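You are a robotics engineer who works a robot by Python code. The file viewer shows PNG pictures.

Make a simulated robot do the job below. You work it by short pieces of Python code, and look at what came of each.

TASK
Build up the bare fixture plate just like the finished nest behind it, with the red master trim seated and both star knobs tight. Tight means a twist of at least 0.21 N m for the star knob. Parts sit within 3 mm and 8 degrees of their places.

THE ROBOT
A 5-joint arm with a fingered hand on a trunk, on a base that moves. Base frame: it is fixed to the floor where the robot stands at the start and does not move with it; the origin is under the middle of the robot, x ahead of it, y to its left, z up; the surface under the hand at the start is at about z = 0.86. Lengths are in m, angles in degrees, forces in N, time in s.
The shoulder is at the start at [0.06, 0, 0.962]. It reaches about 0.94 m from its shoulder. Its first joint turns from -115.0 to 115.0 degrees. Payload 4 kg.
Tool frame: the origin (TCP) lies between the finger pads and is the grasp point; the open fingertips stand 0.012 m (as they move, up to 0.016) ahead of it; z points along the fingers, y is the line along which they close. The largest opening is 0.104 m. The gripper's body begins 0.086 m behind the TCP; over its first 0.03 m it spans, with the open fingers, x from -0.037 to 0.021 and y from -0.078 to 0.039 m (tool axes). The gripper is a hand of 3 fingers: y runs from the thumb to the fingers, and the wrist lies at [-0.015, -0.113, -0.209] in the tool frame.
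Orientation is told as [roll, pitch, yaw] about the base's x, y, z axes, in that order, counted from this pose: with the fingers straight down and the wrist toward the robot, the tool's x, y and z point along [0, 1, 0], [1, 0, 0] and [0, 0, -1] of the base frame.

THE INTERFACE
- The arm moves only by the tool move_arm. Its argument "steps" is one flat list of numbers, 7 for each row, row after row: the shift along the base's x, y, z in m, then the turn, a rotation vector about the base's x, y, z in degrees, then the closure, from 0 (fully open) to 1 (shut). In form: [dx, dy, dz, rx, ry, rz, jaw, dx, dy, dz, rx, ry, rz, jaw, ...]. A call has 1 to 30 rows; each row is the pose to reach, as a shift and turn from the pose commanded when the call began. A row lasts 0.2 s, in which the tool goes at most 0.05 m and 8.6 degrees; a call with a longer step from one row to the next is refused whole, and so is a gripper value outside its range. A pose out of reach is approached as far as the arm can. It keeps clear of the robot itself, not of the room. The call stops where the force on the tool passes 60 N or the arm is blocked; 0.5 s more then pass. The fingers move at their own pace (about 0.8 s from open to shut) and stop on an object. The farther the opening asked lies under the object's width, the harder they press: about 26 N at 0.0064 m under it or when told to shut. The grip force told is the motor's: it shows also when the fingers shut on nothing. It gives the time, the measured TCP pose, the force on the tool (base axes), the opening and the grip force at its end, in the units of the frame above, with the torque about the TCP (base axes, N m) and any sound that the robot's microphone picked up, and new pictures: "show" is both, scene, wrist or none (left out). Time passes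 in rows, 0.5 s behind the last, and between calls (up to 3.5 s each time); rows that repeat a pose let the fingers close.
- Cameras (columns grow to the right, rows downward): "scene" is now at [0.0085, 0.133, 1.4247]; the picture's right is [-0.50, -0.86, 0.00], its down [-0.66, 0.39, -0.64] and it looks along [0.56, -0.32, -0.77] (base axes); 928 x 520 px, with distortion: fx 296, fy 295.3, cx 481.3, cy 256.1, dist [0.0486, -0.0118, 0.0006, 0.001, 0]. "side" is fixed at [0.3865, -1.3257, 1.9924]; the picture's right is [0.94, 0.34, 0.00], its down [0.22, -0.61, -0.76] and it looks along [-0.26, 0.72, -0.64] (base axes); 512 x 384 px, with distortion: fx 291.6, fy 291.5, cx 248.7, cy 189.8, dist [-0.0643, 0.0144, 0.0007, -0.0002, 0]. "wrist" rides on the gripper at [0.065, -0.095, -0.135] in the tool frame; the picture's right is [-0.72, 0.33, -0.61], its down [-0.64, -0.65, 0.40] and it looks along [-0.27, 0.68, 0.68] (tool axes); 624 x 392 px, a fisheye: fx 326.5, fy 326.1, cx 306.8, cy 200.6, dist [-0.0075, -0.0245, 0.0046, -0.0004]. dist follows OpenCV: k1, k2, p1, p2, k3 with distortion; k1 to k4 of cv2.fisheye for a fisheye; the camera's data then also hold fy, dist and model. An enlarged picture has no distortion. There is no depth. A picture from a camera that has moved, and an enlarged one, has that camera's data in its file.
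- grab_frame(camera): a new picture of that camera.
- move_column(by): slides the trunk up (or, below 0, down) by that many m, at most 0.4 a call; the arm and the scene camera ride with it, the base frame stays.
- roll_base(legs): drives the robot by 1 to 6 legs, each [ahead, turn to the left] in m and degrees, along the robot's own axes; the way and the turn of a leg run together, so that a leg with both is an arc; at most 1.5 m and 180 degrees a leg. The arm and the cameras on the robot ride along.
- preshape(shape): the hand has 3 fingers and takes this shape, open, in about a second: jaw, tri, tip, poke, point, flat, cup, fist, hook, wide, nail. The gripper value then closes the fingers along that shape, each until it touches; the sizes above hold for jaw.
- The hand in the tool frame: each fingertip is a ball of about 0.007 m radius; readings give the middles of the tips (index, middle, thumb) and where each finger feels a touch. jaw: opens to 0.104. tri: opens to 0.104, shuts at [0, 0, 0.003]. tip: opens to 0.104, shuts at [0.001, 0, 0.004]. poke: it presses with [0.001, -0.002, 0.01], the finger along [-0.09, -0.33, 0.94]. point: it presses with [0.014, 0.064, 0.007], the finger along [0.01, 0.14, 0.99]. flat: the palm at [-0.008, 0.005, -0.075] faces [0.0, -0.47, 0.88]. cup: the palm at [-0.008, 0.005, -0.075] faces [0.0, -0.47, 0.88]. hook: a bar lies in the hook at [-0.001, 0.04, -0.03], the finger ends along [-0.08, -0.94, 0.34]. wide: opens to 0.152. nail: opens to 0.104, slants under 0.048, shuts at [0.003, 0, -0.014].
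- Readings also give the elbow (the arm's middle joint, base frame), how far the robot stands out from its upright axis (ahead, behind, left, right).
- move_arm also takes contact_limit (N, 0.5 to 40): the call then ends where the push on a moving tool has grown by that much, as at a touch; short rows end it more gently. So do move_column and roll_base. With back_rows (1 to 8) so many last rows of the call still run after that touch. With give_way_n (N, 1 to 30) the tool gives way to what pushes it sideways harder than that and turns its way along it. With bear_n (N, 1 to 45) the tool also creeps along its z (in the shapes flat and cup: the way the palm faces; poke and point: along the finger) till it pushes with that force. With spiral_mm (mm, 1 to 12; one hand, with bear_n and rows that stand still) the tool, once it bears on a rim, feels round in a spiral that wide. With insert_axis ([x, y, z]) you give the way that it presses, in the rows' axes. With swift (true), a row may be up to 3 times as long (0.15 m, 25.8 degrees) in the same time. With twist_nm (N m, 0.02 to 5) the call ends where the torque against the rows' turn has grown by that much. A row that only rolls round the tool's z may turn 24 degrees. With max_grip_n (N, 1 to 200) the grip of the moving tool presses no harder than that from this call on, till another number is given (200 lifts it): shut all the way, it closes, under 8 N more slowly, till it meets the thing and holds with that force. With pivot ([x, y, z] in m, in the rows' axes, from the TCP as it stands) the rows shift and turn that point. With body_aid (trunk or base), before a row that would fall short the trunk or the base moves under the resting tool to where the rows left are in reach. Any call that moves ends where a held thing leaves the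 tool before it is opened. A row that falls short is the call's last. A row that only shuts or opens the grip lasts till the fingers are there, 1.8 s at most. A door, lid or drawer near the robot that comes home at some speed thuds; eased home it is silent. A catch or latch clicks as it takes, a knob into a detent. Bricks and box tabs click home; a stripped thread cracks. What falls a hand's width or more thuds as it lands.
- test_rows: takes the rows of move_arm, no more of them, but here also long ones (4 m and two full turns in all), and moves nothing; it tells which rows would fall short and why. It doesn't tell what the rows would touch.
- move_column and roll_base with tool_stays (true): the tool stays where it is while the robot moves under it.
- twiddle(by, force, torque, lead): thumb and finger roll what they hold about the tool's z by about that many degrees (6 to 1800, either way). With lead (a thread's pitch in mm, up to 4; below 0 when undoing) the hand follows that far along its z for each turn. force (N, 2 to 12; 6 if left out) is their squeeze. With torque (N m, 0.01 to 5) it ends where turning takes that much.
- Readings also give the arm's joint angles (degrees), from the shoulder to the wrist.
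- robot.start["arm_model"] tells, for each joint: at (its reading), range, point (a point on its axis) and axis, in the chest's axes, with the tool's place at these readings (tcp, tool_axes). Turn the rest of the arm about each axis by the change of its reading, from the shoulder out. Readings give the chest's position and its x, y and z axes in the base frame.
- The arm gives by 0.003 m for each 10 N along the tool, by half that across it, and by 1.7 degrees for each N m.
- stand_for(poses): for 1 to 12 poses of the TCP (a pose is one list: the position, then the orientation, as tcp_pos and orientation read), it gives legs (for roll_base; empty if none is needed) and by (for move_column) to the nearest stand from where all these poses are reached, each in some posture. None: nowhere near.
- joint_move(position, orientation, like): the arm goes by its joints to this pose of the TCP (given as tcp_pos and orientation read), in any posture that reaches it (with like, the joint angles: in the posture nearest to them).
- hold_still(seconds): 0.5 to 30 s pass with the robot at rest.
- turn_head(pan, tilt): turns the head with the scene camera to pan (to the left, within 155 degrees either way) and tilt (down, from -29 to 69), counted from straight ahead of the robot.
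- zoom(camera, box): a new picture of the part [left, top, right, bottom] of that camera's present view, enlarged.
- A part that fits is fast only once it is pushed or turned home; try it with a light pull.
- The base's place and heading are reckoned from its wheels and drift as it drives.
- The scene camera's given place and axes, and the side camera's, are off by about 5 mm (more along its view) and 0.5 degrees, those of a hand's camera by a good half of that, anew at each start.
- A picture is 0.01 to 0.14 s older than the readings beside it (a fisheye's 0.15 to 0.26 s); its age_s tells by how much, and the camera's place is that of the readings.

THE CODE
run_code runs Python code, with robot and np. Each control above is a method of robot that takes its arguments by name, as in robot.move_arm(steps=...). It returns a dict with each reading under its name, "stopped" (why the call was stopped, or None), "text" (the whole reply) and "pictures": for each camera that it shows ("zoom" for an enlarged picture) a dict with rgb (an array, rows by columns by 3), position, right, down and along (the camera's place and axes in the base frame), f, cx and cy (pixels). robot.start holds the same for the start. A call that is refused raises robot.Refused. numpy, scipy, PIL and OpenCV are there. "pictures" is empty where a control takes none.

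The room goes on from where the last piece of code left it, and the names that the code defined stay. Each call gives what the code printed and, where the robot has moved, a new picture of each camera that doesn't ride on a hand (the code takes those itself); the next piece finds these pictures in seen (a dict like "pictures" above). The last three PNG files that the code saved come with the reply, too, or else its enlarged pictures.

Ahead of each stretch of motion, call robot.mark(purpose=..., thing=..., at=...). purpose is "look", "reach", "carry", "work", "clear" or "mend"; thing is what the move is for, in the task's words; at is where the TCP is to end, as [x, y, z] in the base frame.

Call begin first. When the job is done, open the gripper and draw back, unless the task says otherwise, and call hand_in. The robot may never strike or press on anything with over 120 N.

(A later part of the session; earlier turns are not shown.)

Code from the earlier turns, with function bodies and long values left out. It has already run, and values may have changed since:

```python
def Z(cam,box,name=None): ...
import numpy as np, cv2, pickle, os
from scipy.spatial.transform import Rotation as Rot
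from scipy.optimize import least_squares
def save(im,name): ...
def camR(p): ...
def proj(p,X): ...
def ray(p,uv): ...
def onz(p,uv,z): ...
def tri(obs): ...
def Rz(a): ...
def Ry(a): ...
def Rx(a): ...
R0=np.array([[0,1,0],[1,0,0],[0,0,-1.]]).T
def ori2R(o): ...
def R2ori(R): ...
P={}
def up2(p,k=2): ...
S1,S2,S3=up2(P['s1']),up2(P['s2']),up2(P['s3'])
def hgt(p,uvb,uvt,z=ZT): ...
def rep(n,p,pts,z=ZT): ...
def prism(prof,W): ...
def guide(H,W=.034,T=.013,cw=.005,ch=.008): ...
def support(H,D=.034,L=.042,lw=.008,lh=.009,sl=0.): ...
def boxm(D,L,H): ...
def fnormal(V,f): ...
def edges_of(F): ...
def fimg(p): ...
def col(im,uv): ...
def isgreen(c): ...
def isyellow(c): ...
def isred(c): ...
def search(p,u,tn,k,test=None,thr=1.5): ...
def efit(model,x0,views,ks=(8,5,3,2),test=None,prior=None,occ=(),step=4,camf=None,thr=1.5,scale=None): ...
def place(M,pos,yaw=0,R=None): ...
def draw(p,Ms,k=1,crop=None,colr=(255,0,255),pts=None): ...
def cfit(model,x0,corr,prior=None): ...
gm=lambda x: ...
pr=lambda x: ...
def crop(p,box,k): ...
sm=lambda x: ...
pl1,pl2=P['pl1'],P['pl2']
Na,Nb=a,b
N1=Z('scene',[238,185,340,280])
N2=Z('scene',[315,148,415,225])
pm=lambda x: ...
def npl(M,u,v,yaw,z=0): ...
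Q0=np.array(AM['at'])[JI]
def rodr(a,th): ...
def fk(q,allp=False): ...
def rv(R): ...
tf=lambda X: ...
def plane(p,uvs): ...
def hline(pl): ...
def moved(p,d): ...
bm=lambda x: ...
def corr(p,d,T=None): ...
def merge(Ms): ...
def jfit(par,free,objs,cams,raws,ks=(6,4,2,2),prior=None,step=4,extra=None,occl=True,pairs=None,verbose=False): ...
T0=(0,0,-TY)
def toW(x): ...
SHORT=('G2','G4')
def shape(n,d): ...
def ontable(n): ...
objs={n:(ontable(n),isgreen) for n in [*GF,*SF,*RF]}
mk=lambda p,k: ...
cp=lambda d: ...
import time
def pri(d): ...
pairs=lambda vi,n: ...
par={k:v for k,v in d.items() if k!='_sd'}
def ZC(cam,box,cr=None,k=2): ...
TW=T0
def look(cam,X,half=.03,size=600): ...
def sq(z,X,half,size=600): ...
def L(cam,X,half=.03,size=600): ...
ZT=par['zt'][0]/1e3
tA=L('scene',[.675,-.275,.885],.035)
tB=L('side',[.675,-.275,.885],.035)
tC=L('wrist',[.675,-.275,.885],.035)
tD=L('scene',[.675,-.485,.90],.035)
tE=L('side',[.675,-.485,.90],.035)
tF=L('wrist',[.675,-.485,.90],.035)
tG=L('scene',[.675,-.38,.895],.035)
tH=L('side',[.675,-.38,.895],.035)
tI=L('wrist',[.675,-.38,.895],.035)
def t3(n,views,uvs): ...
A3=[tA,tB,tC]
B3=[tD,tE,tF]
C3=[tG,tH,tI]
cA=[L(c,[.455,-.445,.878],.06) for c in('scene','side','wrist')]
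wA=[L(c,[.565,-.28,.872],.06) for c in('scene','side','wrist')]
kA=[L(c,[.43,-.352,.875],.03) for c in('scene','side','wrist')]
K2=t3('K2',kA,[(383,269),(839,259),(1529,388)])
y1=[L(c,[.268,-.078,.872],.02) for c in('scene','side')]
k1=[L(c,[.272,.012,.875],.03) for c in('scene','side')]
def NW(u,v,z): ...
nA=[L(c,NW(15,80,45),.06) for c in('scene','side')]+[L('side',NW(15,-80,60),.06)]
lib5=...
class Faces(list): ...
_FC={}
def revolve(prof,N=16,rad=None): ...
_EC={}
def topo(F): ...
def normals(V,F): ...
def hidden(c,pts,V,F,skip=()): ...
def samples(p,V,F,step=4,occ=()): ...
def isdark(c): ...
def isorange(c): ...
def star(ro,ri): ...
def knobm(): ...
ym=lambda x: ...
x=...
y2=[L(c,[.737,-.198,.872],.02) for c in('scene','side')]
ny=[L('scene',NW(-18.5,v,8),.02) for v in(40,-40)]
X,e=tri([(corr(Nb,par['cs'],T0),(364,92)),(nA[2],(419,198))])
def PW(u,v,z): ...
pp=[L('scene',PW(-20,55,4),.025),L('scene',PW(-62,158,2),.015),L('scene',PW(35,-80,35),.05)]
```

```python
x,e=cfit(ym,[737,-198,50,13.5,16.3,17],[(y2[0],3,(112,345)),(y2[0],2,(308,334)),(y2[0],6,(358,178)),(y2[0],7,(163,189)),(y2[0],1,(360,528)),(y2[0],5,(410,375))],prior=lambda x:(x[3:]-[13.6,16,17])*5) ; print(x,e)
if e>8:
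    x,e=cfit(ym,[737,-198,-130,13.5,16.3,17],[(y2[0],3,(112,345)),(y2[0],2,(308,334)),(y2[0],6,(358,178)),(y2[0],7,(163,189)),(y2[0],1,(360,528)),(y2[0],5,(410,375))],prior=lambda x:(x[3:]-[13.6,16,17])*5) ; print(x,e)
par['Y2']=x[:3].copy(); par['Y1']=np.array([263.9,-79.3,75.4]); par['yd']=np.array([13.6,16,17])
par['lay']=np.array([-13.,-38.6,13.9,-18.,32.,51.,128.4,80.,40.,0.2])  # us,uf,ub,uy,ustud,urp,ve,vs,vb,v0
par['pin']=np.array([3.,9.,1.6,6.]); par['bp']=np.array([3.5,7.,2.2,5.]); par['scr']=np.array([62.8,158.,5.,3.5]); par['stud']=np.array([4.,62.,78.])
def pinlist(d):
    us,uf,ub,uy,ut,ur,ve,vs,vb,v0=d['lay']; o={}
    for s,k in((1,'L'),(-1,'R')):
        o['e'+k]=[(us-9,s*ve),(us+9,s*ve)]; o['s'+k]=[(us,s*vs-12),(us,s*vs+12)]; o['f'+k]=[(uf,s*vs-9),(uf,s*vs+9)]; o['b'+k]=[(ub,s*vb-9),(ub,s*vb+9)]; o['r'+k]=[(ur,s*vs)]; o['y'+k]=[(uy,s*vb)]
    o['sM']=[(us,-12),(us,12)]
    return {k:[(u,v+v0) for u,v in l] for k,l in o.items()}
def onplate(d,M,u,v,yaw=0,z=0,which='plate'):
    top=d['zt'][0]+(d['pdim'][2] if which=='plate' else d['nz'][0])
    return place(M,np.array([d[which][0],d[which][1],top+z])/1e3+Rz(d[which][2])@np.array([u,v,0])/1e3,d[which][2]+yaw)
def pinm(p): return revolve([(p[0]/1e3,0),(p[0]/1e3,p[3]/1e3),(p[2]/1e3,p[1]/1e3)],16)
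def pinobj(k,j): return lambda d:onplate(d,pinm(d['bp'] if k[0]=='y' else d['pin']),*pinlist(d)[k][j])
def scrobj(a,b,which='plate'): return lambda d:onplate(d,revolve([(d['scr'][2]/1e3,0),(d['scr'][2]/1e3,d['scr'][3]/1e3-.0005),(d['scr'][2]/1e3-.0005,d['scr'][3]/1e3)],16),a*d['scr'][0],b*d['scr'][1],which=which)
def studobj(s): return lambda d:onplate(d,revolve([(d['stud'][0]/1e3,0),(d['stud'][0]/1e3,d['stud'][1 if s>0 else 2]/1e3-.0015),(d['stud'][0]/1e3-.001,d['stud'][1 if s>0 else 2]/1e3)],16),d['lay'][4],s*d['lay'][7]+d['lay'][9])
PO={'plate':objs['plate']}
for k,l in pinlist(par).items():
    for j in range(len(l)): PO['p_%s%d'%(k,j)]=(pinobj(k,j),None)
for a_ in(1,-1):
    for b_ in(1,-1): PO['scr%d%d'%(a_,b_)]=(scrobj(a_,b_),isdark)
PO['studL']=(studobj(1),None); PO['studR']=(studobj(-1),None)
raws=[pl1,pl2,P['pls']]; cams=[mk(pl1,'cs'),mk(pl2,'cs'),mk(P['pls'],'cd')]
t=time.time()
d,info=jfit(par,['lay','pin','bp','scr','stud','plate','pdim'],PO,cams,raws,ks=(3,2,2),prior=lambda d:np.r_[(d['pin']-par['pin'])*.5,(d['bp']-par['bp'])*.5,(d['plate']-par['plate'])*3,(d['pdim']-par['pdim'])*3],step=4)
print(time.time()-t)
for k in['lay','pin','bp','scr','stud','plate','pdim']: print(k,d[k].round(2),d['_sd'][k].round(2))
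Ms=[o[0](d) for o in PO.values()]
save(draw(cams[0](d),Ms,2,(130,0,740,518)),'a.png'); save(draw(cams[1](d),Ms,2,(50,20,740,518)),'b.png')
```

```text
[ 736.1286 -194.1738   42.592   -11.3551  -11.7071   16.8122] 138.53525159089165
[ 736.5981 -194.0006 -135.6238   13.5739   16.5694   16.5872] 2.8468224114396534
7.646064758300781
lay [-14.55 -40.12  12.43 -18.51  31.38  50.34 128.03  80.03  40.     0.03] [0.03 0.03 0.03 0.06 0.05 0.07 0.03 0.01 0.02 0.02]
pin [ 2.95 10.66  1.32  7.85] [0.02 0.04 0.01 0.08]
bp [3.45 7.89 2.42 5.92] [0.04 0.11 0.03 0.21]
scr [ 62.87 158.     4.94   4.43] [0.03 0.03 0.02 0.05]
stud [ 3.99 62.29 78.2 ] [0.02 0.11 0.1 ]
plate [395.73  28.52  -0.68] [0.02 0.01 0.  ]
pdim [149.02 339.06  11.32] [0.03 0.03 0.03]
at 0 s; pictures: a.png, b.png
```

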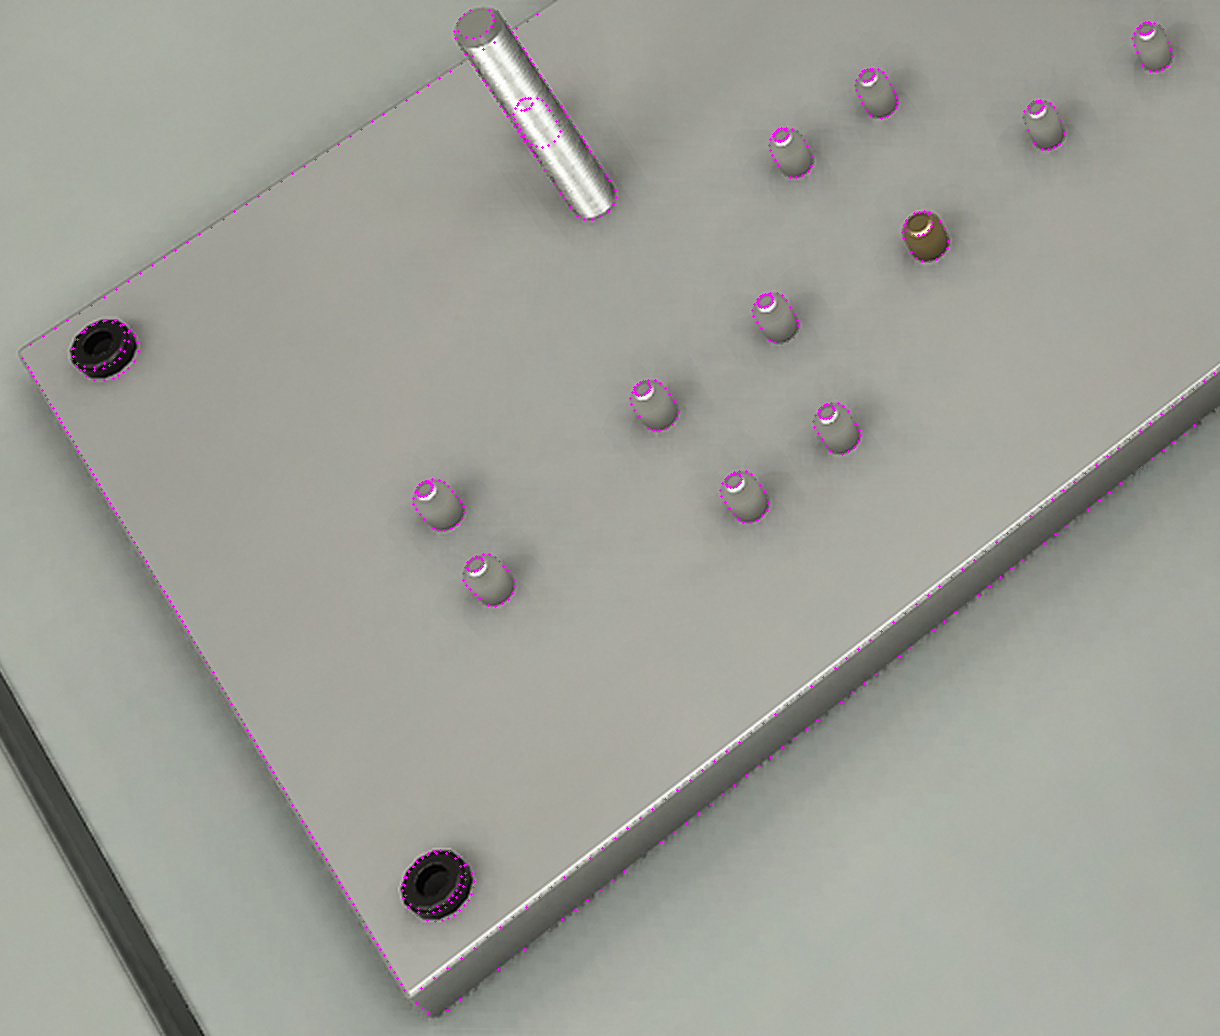

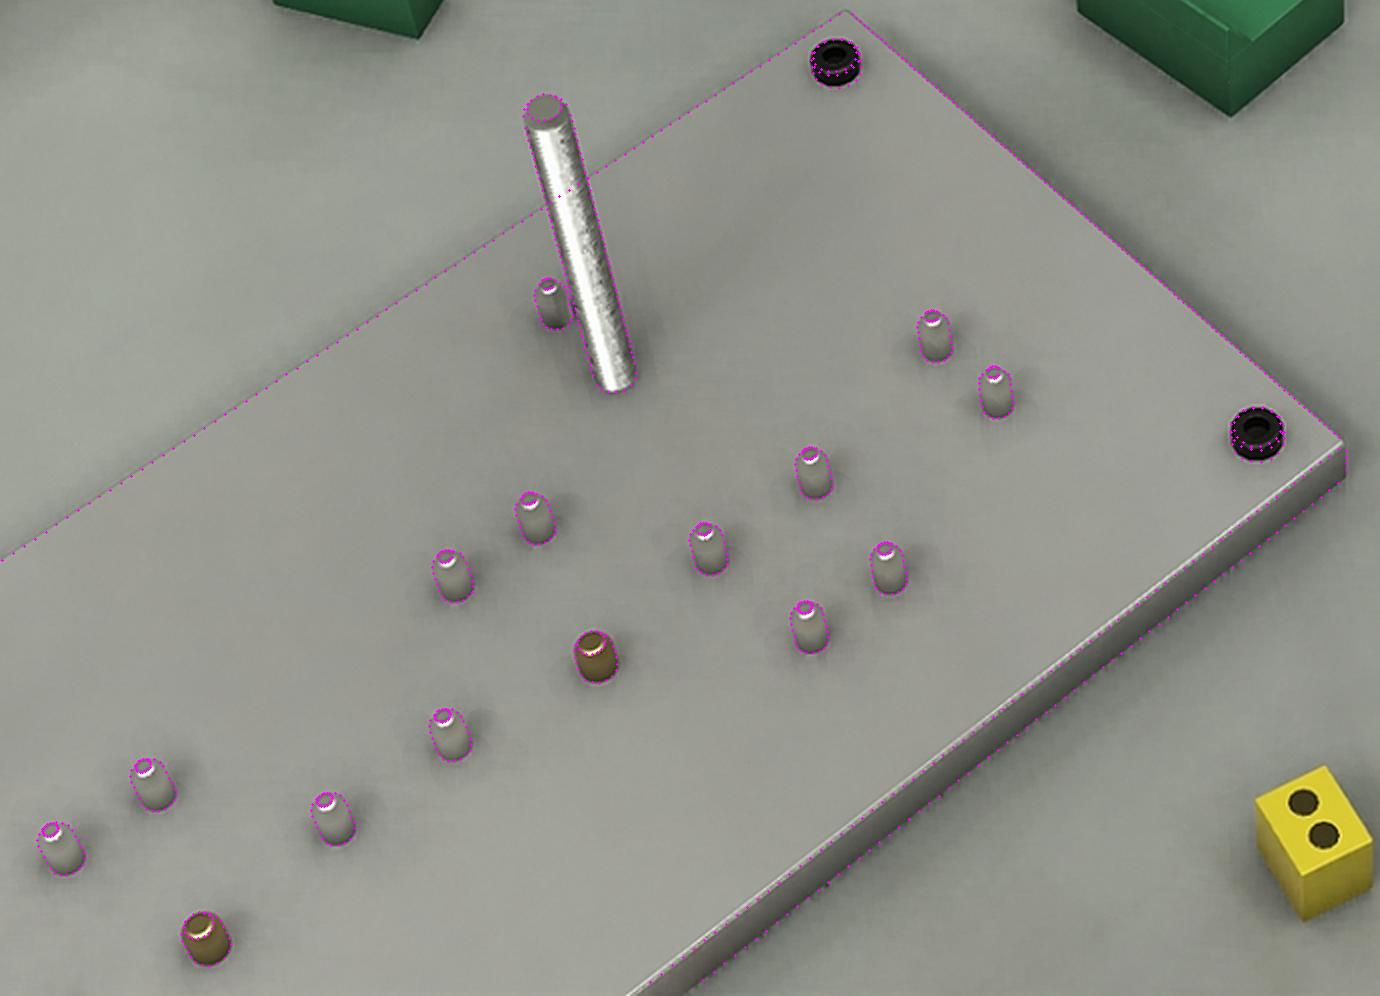

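```python
for k in['lay','pin','bp','scr','stud','plate','pdim']: par[k]=d[k]
def slotpose(d):
    us,uf,ub,uy,ut,ur,ve,vs,vb,v0=d['lay']
    return {'eL':(us,ve,-90),'eR':(us,-ve,90),'fL':(uf,vs,0),'fR':(uf,-vs,0),'bL':(ub,vb,180),'bR':(ub,-vb,180),'sL':(us,vs,0),'sM':(us,0,0),'sR':(us,-vs,0),'yL':(uy,vb,0),'yR':(uy,-vb,0),'rL':(ut+6.3,vs,0),'rR':(ut+6.3,-vs,0),'cL':(ut,vs,0),'cR':(ut,-vs,0),'T':(us,0,0)}
TYPE={'eL':'G2','fL':'G2','eR':'G1','fR':'G1','bL':'G1','bR':'G1','sL':'S2','sM':'S3','sR':'S1','yL':'Y1','yR':'Y1','rL':'R2','rR':'R1'}
def strapm(): 
    V,F=boxm(.0835,.020,.008); return V+[-.0158,0,0],F
def trimm():
    # origin: middle of the width, middle of the length, underside of the middle level
    prof=[(-17.7,0),(5.6,0),(18.2,13.4),(16.8,14.8),(4.8,2),(-15.7,2),(-15.7,4.4),(-17.7,4.4)]
    st=[(-120,8),(-52,8),(-28,0),(28,0),(52,-8),(120,-8)]; n=len(prof)
    V=np.array([[x,y,z+dz] for y,dz in st for x,z in prof])/1e3
    F=[list(range(n)),list(range(len(V)-1,len(V)-n-1,-1))]
    for j in range(len(st)-1): F+=[[j*n+(i+1)%n,j*n+i,(j+1)*n+i,(j+1)*n+(i+1)%n] for i in range(n)]
    return V,F
def towerm(y,dz):
    V,F=prism([(-.0104,.002),(.0005,.002),(.0005,.0105),(-.0018,.0105),(-.0018,.020),(-.0068,.020),(-.0068,.0105),(-.0104,.0105)],.0185); return V+[0,y/1e3,dz/1e3],F
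NO={'nest':objs['nest']}
pn=dict(par)
def nobj(s): return lambda d:onplate(d,shape(TYPE[s],d),*(np.array(slotpose(d)[s])+np.r_[d['o'+s]]),which='nest')
for s in TYPE: pn['o'+s]=np.zeros(3); NO[s]=(nobj(s),isyellow if s[0]=='y' else isgreen)
for a_ in(1,-1):
    for b_ in(1,-1): NO['scr%d%d'%(a_,b_)]=(scrobj(a_,b_,'nest'),isdark)
pn['oT']=np.array([0,0,0,26.]); NO['T']=(lambda d:onplate(d,trimm(),d['lay'][0]+d['oT'][0],d['oT'][1],d['oT'][2],d['oT'][3],'nest'),isred)
for s,h in(('L',38),('R',54)):
    NO['c'+s]=((lambda s,h:lambda d:onplate(d,strapm(),*slotpose(d)['c'+s],h,'nest'))(s,h),'occ')
    NO['k'+s]=((lambda s,h:lambda d:onplate(d,knobm(),*slotpose(d)['c'+s],h+12,'nest'))(s,h),'occ')
raws=[N1,N2,S2]; cams=[mk(N1,'cs'),mk(N2,'cs'),mk(S2,'cd')]
fr=['nest','nz','oT']+['o'+s for s in TYPE]
d,info=jfit(pn,fr,NO,cams[:2],raws[:2],ks=(4,3,2),prior=lambda d:np.r_[(d['nz']-par['nz'])*3,np.concatenate([d['o'+s]*.3 for s in TYPE])],step=4)
for k in fr: print(k,d[k].round(2),d['_sd'][k].round(2))
Ms=[o[0](d) for o in NO.values()]
def draw2(p,Ms,k=1,crop=None,colr=(255,0,255),step=3):
    im=p['rgb']; im=np.ascontiguousarray(cv2.resize(im,None,fx=k,fy=k,interpolation=cv2.INTER_CUBIC) if k!=1 else im.copy())
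    for i,(V,F) in enumerate(Ms):
        S=samples(p,V,F,step,[m for j,m in enumerate(Ms) if j!=i])
        if not S: continue
        a,b,t,_=[np.array(z) for z in zip(*S)]
        for u in (proj(p,V[a]+t[:,None]*(V[b]-V[a]))+.5)*k-.5: 
            if k==1: im[int(round(u[1])),int(round(u[0]))]=colr
            else: cv2.circle(im,(int(round(u[0])),int(round(u[1]))),1,colr,-1)
    return im if crop is None else im[crop[1]*k:crop[3]*k,crop[0]*k:crop[2]*k]
save(draw2(cams[1](d),Ms,2,(50,20,740,450)),'a.png'); save(draw2(cams[0](d),Ms,2,(200,20,840,450)),'b.png')
dn=d
```

```text
nest [684.99  25.11  -0.7 ] [0.06 0.02 0.01]
nz [81.84] [0.05]
oT [ 3.35 -0.42 -0.01 25.02] [0.26 0.07 0.02 0.18]
oeL [ 0.34 -0.07  0.25] [0.08 0.04 0.13]
ofL [ 0.28 -0.15  0.11] [0.05 0.05 0.24]
oeR [ 0.53 -0.21 -0.28] [0.08 0.04 0.13]
ofR [ 0.44 -0.15 -0.23] [0.04 0.03 0.13]
obL [ 1.12 -0.19  0.45] [0.06 0.04 0.23]
obR [ 1.21 -0.21  0.16] [0.06 0.04 0.25]
osL [ 0.7  -0.18 -0.08] [0.16 0.15 0.46]
osM [ 0.92 -0.22  0.18] [0.05 0.07 0.2 ]
osR [ 0.97 -0.19 -0.02] [0.14 0.07 0.24]
oyL [ 0.16 -0.4   1.91] [0.08 0.11 0.94]
oyR [0.32 0.15 0.2 ] [0.06 0.06 0.41]
orL [ 0.18 -0.14  0.02] [0.1  0.04 0.14]
orR [ 0.05 -0.04  0.1 ] [0.09 0.03 0.09]
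at 0 s; pictures: a.png, b.png
```

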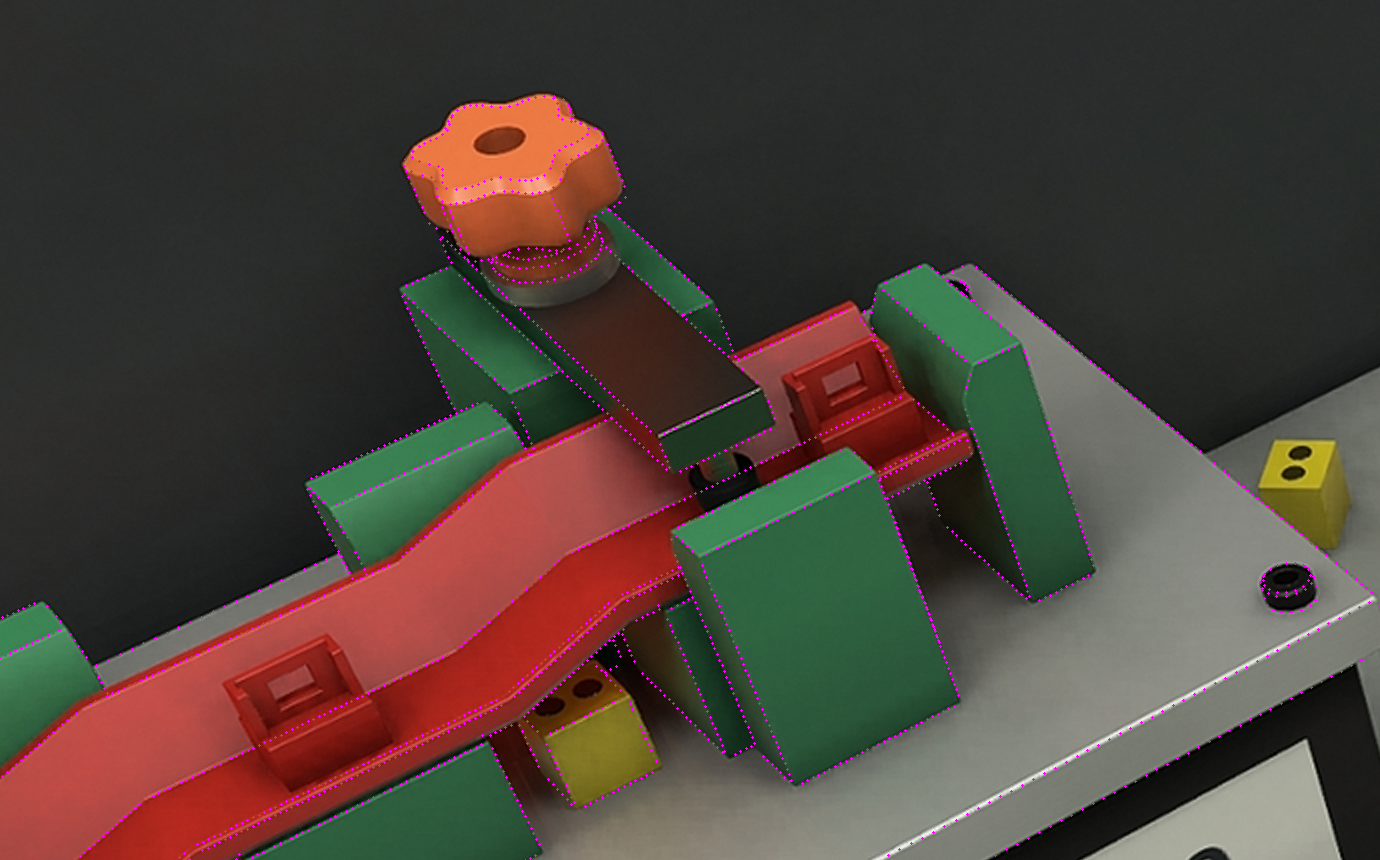

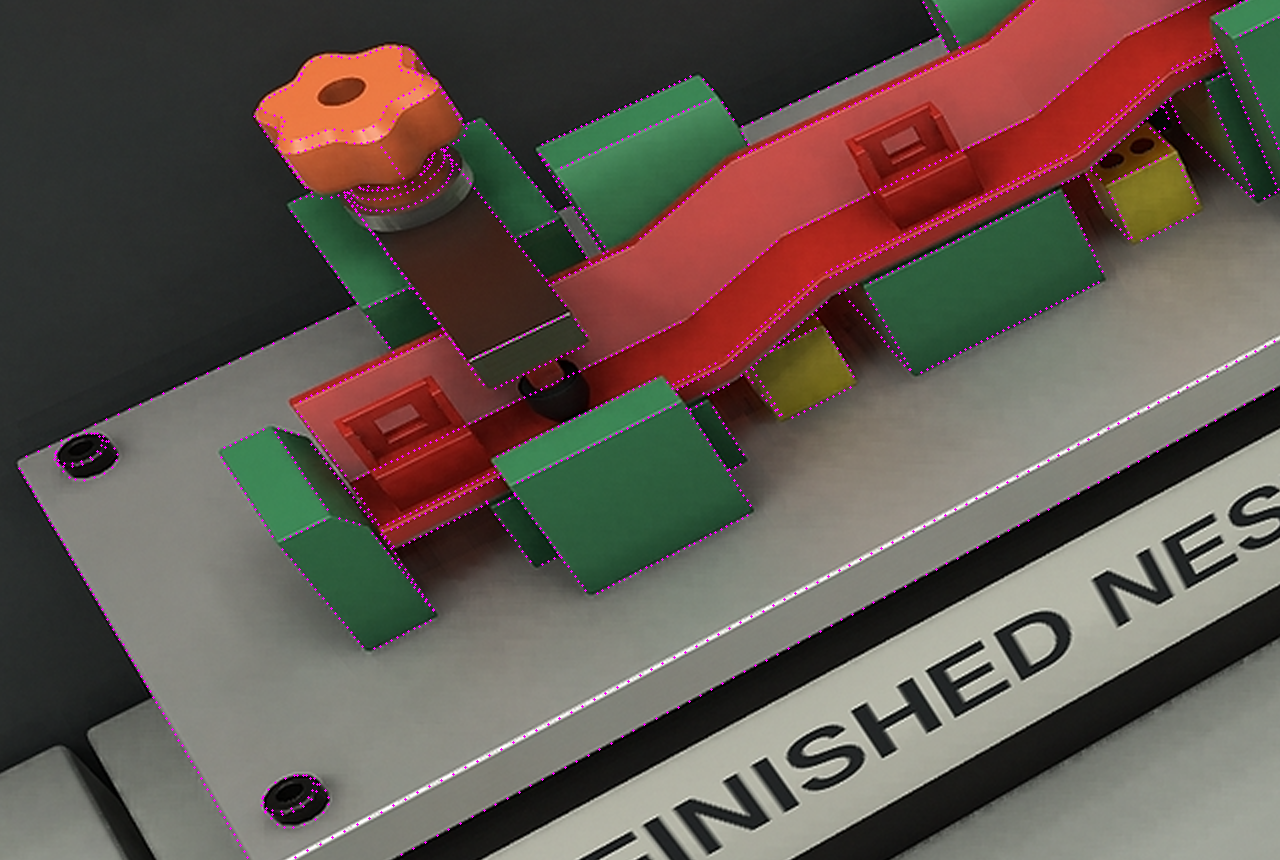

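```python
def cur(r):
    return np.array(r['tcp_pos']),ori2R(r['orientation'])
def toWp(p,R,T=None):
    T=TW if T is None else T
    return Rz(T[2])@p+[T[0],T[1],0],Rz(T[2])@R
LAST=robot.start
pT,RT=toWp(*cur(LAST))
h1=L('side',pT+RT@[0,-.04,-.09],.17,800); h2=L('wrist',pT+RT@[0,0,-.03],.10,800)
def grid(p,pT,RT):
    im=np.ascontiguousarray(p['rgb'].copy())
    for y in np.arange(-.16,.081,.02):
        for z in np.arange(-.24,.021,.02):
            X=pT+RT@[0,y,z]
            if (X-p['position'])@p['along']<.02: continue
            u=proj(p,X)[0]
            cv2.circle(im,(int(u[0]),int(u[1])),2,(255,255,0) if abs(y)>1e-6 and abs(z)>1e-6 else (255,0,0),-1)
    return im
save(np.hstack([grid(h1,pT,RT),grid(h2,pT,RT)]),'a.png')
```

```text
at 0 s; pictures: a.png
```

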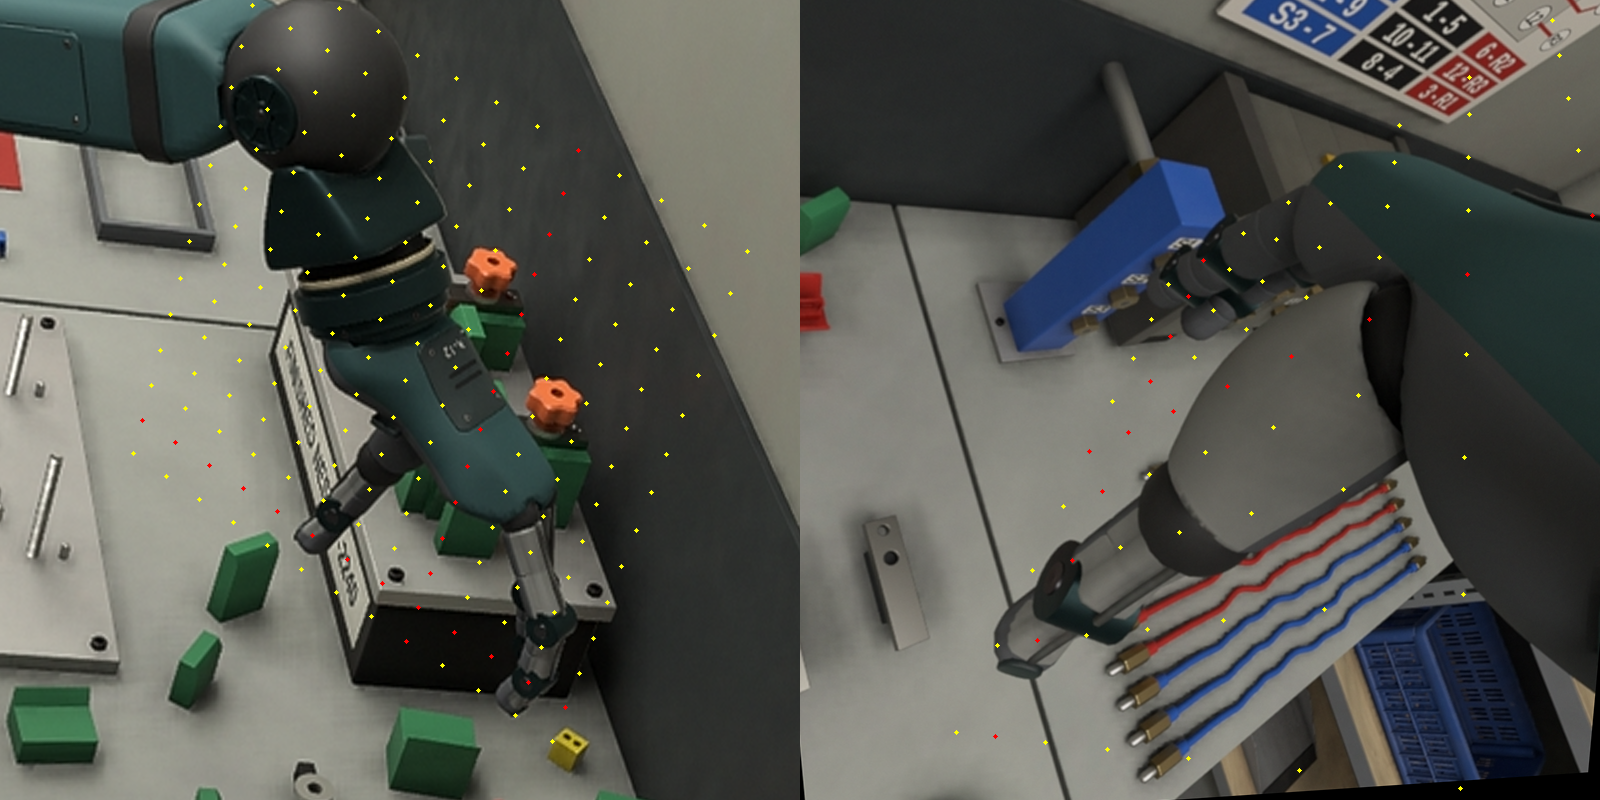

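```python
lib6=r'''
AX=np.array([0,.6018,.7987]); WP=np.array([-.0151,-.1135,-.2092])
def Rtool(c,beta=0,alpha=0):
    # c: heading of thumb->fingers line; beta>0: fingers point to the right of it; alpha>0: fingers point outward
    return Rz(c)@Rx(-beta)@Ry(-alpha)@R0
def hand_spheres(w,shape='jaw'):
    s=w/.104; ch=[]
    def fing(xs): return [([xs[0],.028,-.070],.012),([xs[1],.031+.033*s,-.033-.008*s],.0095),([xs[2],.016+.049*s,-.012-.003*s],.0085),([xs[3],.007+.052*s,.004],.007)]
    if shape=='jaw': ch+=[fing([.014,.011,.008,.006]),fing([-.017,-.015,-.013,-.011])]
    else: ch+=[fing([.014,.009,.004,.001]),[([-.017,.028,-.070],.012),([-.018,.03,-.03],.01),([-.018,.005,-.025],.009),([-.018,-.005,-.04],.008)]]
    ch.append([([.005,-.03,-.085],.02),([.002,-.03-.02*s,-.045],.011),([0,-.018-.04*s,-.017],.009),([0,-.008-.052*s,.003],.007)])
    ch.append([([.004,.02,-.08],.02),([0,-.05,-.125],.024)]); ch.append([([-.012,.02,-.08],.02),([-.014,-.05,-.125],.024)])
    ch.append([([-.015,-.065,-.145],.042),(WP,.048)]); ch.append([([.02,-.085,-.145],.02),([.065,-.1,-.14],.022)])
    C=[];Rr=[]
    for c in ch:
        for (a,ra),(b,rb) in zip(c,c[1:]):
            for t in np.linspace(0,1,5): C.append(np.array(a)*(1-t)+np.array(b)*t); Rr.append(ra*(1-t)+rb*t)
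    return np.array(C),np.array(Rr)
def obox(c,yaw,size,z0): return (np.array([c[0],c[1],z0+size[2]/2]),Rz(yaw),np.array(size)/2)
def sdist(C,Rr,box):
    q=abs((C-box[0])@box[1])-box[2]
    return (np.linalg.norm(np.maximum(q,0),axis=1)+np.minimum(q.max(1),0)-Rr).min()
def clear(p,R,w,obst,shape='jaw',skip=()):
    C,Rr=hand_spheres(w,shape); C=C@R.T+p
    ds=sorted((sdist(C,Rr,b),n) for n,bs in obst.items() if n not in skip for b in bs)
    out=[];seen_=set()
    for dd,n in ds:
        if n not in seen_: seen_.add(n); out.append((round(dd*1e3,1),n))
    return out[:4]
def ik(p,R,flip=False,q0=None,wrot=None,tool=None):
    """least-squares ik in the chest frame: exact position, nearest orientation"""
    W=p+R@WP; a=R@AX; d=W[:2]-[.06,0]; az=np.degrees(np.arctan2(d[1],d[0])); r=np.hypot(*d); z=W[2]
    L1,L2=np.hypot(.1968,.2789),np.hypot(.3129,.1711); D=min(np.hypot(r,z),L1+L2-1e-4)
    e=np.degrees(np.arccos(np.clip((D*D-L1*L1-L2*L2)/(2*L1*L2),-1,1))); s=np.degrees(np.arctan2(r,z))-np.degrees(np.arctan2(L2*np.sin(np.radians(e)),L1+L2*np.cos(np.radians(e))))
    q2=s-(np.degrees(np.arctan2(.1968,.2789))-Q0[1]); q3=e-(np.degrees(np.arctan2(.3129,.1711)-np.arctan2(.1968,.2789))-Q0[2])
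    ar=a[:2]@d/r; tot=180-np.degrees(np.arctan2(ar,-a[2])); q=np.array([-az,q2,q3,tot-q2-q3,0])
    _,Rq=fk(q); M=Rq.T@R; q[4]=(np.degrees(Rot.from_matrix(M).as_rotvec())@AX+180)%360-180
    if abs(q[4])>90:
        cands=[q[4],q[4]-360*np.sign(q[4])]; q[4]=min(cands,key=lambda v:abs(v-(q0[4] if q0 is not None else 0)))
    tl=np.zeros(3) if tool is None else np.array(tool); Wm=np.eye(3) if wrot is None else wrot
    def res(q):
        pp,RR=fk(q); return np.r_[(pp+RR@tl-p-R@tl)*1e4,Wm@rv(RR@R.T)]
    so=least_squares(res,q,method='lm'); pp,RR=fk(so.x)
    return so.x,np.linalg.norm(pp+RR@tl-p-R@tl),rv(RR@R.T)
def stand_line(p,R,flip):
    W=p+R@WP; a=R@AX; h=a[:2]/np.linalg.norm(a[:2]); 
    return W,(-h if flip else h)
'''
open('lib6.py','w').write(lib6); exec(lib6)
ZP=ZT+par['pdim'][2]/1e3
par['K1']=np.array([269.8,8.6,0]);par['K2']=np.array([421.8,-354.3,3]);par['W1']=np.array([567.5,-243.8,0]);par['W2']=np.array([566.9,-303.7,0])
par['C1']=np.array([490.3,-427.7,-.68]);par['C2']=np.array([489.4,-497.7,-.68]);par['T']=np.array([671.5,-380.1,-.7])
ZLOOSE={'W':.8725,'C':.883,'T':.882}
def boxes_of(n,pos,yaw):
    z=pos[2]; o=lambda dx,size,dz=0,dy=0:obox(np.array(pos)+Rz(yaw)@[dx,dy,0],yaw,size,z+dz)
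    if n[0]=='G':
        H=.032 if n in SHORT else .052; return [o(0,(.014,.034,H-.006)),o(-.002,(.010,.034,H))]
    if n[0]=='S':
        H=[.034,.018,.026][int(n[1])-1]; return [o(0,(.035,.044,H)),o(.0155,(.004,.044,H+.009))]
    if n[0]=='R':
        H=[.054,.038][int(n[1])-1]; return [o(0,(.044,.04,H)),o(.0127,(.006,.006,H+.011))]
    if n[0]=='Y': return [o(0,(.014,.016,.017))]
    if n[0]=='K': return [o(0,(.034,.034,.022))]
    if n[0]=='W': return [o(0,(.023,.023,.004))]
    if n[0]=='C': return [o(-.0158,(.0835,.02,.008)),o(-.05,(.01,.01,.018),-.018)]
    if n[0]=='T': return [o(0,(.036,.09,.004),-.008,.075),o(0,(.036,.06,.004)),o(0,(.036,.09,.004),.008,-.075),o(.014,(.008,.09,.012),-.005,.075),o(.014,(.008,.06,.012),.003),o(.014,(.008,.09,.012),.011,-.075)]+[o(-.005,(.011,.019,.021),dz,dy) for dy,dz in((.107,-.008),(0,0),(-.107,.008))]
LOOSE=['G1','G2','G3','G4','G5','G6','S1','S2','S3','R1','R2','Y1','Y2','K1','K2','W1','W2','C1','C2','T']
def loosepose(n): return np.array([par[n][0]/1e3,par[n][1]/1e3,ZLOOSE.get(n[0],ZT)]),par[n][2]
SLZ={'cL':38,'cR':54,'T':26,'wL':46,'wR':62,'kL':50,'kR':66}
def slotW(s):
    u,v,y=slotpose(par)[s if s[0] not in 'wk' else 'c'+s[1]]
    if s=='T': u=-13.85
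    return PW(u,v,SLZ.get(s,0)),y+par['plate'][2]
def obstacles(placed,gone=()):
    O={'table':[obox([.505,0],0,(.555,3,.03),ZT-.03)],'wall':[obox([.88,0],-.3,(.2,4,2),0)],'plate':[obox(PW(0,0,0),par['plate'][2],(.15,.34,.012),ZP-.012)]}
    O['nest']=[obox(NW(0,0,0),-.7,(.15,.34,.012),NW(0,0,-12)[2]),obox(NW(0,0,0),-.7,(.13,.32,.07),ZT),obox(NW(-10,0,0),-.7,(.075,.27,.055),NW(0,0,0)[2]),obox(NW(32,0,0),-.7,(.05,.2,.09),NW(0,0,0)[2])]
    O['post']=[obox([.70,-.70],0,(.12,.07,.24),ZT),obox([.68,-.98],0,(.24,.42,.3),ZT)]
    O['bar']=[obox([.567,-.274],-.6,(.011,.11,.0115),ZT)]; O['stands']=[obox([.476,-.4275],-.7,(.055,.018,.022),ZT),obox([.475,-.4975],-.7,(.055,.018,.022),ZT),obox([.662,-.385],-.7,(.04,.2,.008),ZT)]
    for s,h in((1,.0623),(-1,.0783)): O['stud'+'LR'[s<0]]=[obox(PW(par['lay'][4],80*s,0),0,(.008,.008,h),ZP)]
    for k,l in pinlist(par).items():
        if k not in placed.values(): O['pin_'+k]=[obox(PW(u,v,0),0,(.0045,.0045,.0105 if k[0]!='y' else .008),ZP) for u,v in l]
    for n in LOOSE:
        if n in gone: continue
        O[n]=boxes_of(n,*(slotW(placed[n]) if n in placed else loosepose(n)))
    return O
def options(n,s,zg,w,placed,cs=(0,90,180,-90),shape='jaw',off=(0,0),alpha=0,bs=range(-50,51,5),us=-.03,show=True):
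    out=[]
    Op=obstacles(placed,(n,))
    for co in cs:
      for fp,fl in((0,0),(0,1),(1,0)):
        for b in bs:
            Rg=Rtool(co,b,alpha); tg=np.array([off[0],off[1],zg])-Rg@[-.001 if shape=='jaw' else 0,0,.0035]
            row=[]
            for (pos,yaw),f in((loosepose(n),fp),(slotW(s),fl)):
                p=pos+Rz(yaw)@tg; R=Rz(yaw)@Rg; W,h=stand_line(p,R,f)
                if h[0]<.2: break
                r=(W[0]-us)/h[0]
                if r>.685 or r<.2: break
                row.append((np.degrees(np.arctan2(h[1],h[0])),W[1]-r*h[1],r,clear(p,R,w[0 if co%180==0 else 1],Op,shape)))
            if len(row)==2:
                out.append((co,fp,fl,b,row))
                if show: print(n,s,'c',co,'flip',fp,fl,'b',b,*['| az %.0f v %.2f r %.2f %s'%(a,v,r,' '.join('%s:%g'%(m,dd) for dd,m in c[:2])) for a,v,r,c in row])
    return out
options('Y2','yR',.011,(.026,.028),{},shape='tip')
options('Y1','yL',.011,(.026,.028),{},shape='tip',bs=range(-40,41,10))
options('S2','sL',.012,(.047,.056),{})
options('S3','sM',.017,(.047,.056),{},bs=range(-30,31,10))
options('S1','sR',.025,(.047,.056),{},us=-.01);
```

```text
Y2 yR c 180 flip 0 1 b 25 | az 15 v -0.39 r 0.65 nest:-13.9 table:3.1 | az -30 v 0.21 r 0.60 studR:-3 pin_bR:1.7
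Y2 yR c 180 flip 0 1 b 30 | az 11 v -0.33 r 0.63 nest:-17.6 table:3.1 | az -34 v 0.25 r 0.63 studR:-3.1 pin_bR:1.4
Y2 yR c 180 flip 0 1 b 35 | az 7 v -0.27 r 0.61 nest:-21.8 table:3 | az -38 v 0.28 r 0.66 studR:-2.4 pin_bR:1
Y1 yL c 0 flip 0 0 b 10 | az 62 v -0.65 r 0.53 table:3.3 K1:28.7 | az -14 v 0.16 r 0.30 pin_bL:1.5 plate:3.3
Y1 yL c 0 flip 0 0 b 20 | az 51 v -0.43 r 0.33 table:3.2 K1:25.8 | az -25 v 0.27 r 0.33 pin_bL:0.8 studL:2.9
Y1 yL c 0 flip 0 0 b 30 | az 42 v -0.32 r 0.23 table:3.1 K1:22.5 | az -34 v 0.36 r 0.36 pin_bL:-0.1 studL:-0
Y1 yL c 90 flip 1 0 b 30 | az -48 v 0.23 r 0.57 table:3.1 plate:25.3 | az 56 v -0.50 r 0.56 pin_sM:-2.7 pin_sL:-1.7
Y1 yL c 90 flip 1 0 b 40 | az -55 v 0.30 r 0.65 table:3 S3:23.8 | az 49 v -0.37 r 0.43 pin_sM:-2.7 pin_sL:-1.7
Y1 yL c 180 flip 0 1 b -40 | az -64 v 0.44 r 0.41 table:4.3 K1:28.6 | az 40 v -0.22 r 0.68 studL:-1.7 pin_bL:0.8
Y1 yL c 180 flip 0 1 b -30 | az -71 v 0.66 r 0.64 table:4.1 K1:31.1 | az 33 v -0.15 r 0.62 pin_bL:1.4 studL:1.8
S2 sL c 0 flip 0 0 b 35 | az 57 v -0.86 r 0.64 table:0.6 plate:15.6 | az -38 v 0.45 r 0.38 studL:-7.2 pin_fL:-0.1
S2 sL c 0 flip 0 0 b 40 | az 54 v -0.78 r 0.57 table:0.1 plate:15.1 | az -41 v 0.50 r 0.40 studL:-6.7 pin_fL:-0.1
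S2 sL c 0 flip 0 0 b 45 | az 51 v -0.72 r 0.51 table:-0.3 R1:13.6 | az -44 v 0.54 r 0.42 studL:-5 pin_fL:-0.4
S2 sL c 0 flip 0 0 b 50 | az 49 v -0.67 r 0.46 table:-0.7 plate:13.2 | az -46 v 0.58 r 0.43 studL:-4.5 pin_fL:-0.8
S2 sL c 90 flip 1 0 b 25 | az -25 v -0.00 r 0.63 table:1.6 G3:44 | az 60 v -0.58 r 0.67 pin_yL:-2.6 pin_eL:1.3
S2 sL c 90 flip 1 0 b 30 | az -29 v 0.04 r 0.66 table:1.1 G3:37.2 | az 56 v -0.47 r 0.56 pin_yL:-2.7 pin_eL:0.7
S2 sL c 180 flip 0 1 b -35 | az -49 v 0.26 r 0.47 table:-1.1 plate:19.4 | az 37 v -0.15 r 0.66 pin_fL:-4.3 plate:-1.1
S2 sL c 180 flip 0 1 b -30 | az -52 v 0.33 r 0.53 table:-0.4 plate:19.5 | az 33 v -0.11 r 0.63 pin_fL:-4.3 studL:-1
S2 sL c 180 flip 0 1 b -25 | az -57 v 0.42 r 0.62 table:0.3 plate:19.6 | az 29 v -0.08 r 0.60 pin_fL:-4.3 studL:-2
S2 sL c -90 flip 0 0 b -50 | az 50 v -0.79 r 0.54 table:-3 R1:-1.2 | az -45 v 0.47 r 0.34 pin_yL:-4.2 plate:-3
S2 sL c -90 flip 0 0 b -45 | az 47 v -0.75 r 0.52 table:-2.4 R1:10.1 | az -48 v 0.50 r 0.37 pin_yL:-4.2 plate:-2.4
S2 sL c -90 flip 0 0 b -40 | az 45 v -0.70 r 0.49 table:-1.8 R1:21.9 | az -50 v 0.54 r 0.42 pin_yL:-4 plate:-1.8
S2 sL c -90 flip 0 0 b -35 | az 41 v -0.65 r 0.46 table:-1.1 G3:32.3 | az -53 v 0.60 r 0.47 pin_yL:-3.8 plate:-1.1
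S2 sL c -90 flip 0 0 b -30 | az 38 v -0.60 r 0.44 table:-0.4 G3:36.8 | az -57 v 0.68 r 0.54 pin_yL:-3.5 plate:-0.4
S2 sL c -90 flip 0 0 b -25 | az 33 v -0.54 r 0.42 table:0.3 G2:39.9 | az -61 v 0.79 r 0.65 pin_yL:-3.2 plate:0.3
S3 sM c 0 flip 0 0 b -10 | az 65 v -0.99 r 0.68 table:7.8 R1:47.9 | az 12 v -0.09 r 0.30 plate:7.8 pin_bR:12.4
S3 sM c 0 flip 0 0 b 0 | az 52 v -0.68 r 0.42 table:9.5 R1:55.5 | az -1 v 0.02 r 0.30 plate:9.5 pin_bR:12.7
S3 sM c 0 flip 0 0 b 10 | az 39 v -0.51 r 0.30 table:8.3 R1:58.8 | az -14 v 0.13 r 0.31 plate:8.3 pin_bR:13.3
S3 sM c 0 flip 0 0 b 20 | az 27 v -0.41 r 0.23 table:7.1 R1:58.9 | az -25 v 0.23 r 0.33 plate:7.1 pin_bR:14.4
S1 sR c 180 flip 0 1 b 40 | az 41 v -0.75 r 0.68 nest:11.3 table:13.1 | az -41 v 0.26 r 0.67 studR:0.9 pin_fR:3.1
at 0 s; pictures: none, as the robot has not moved
```

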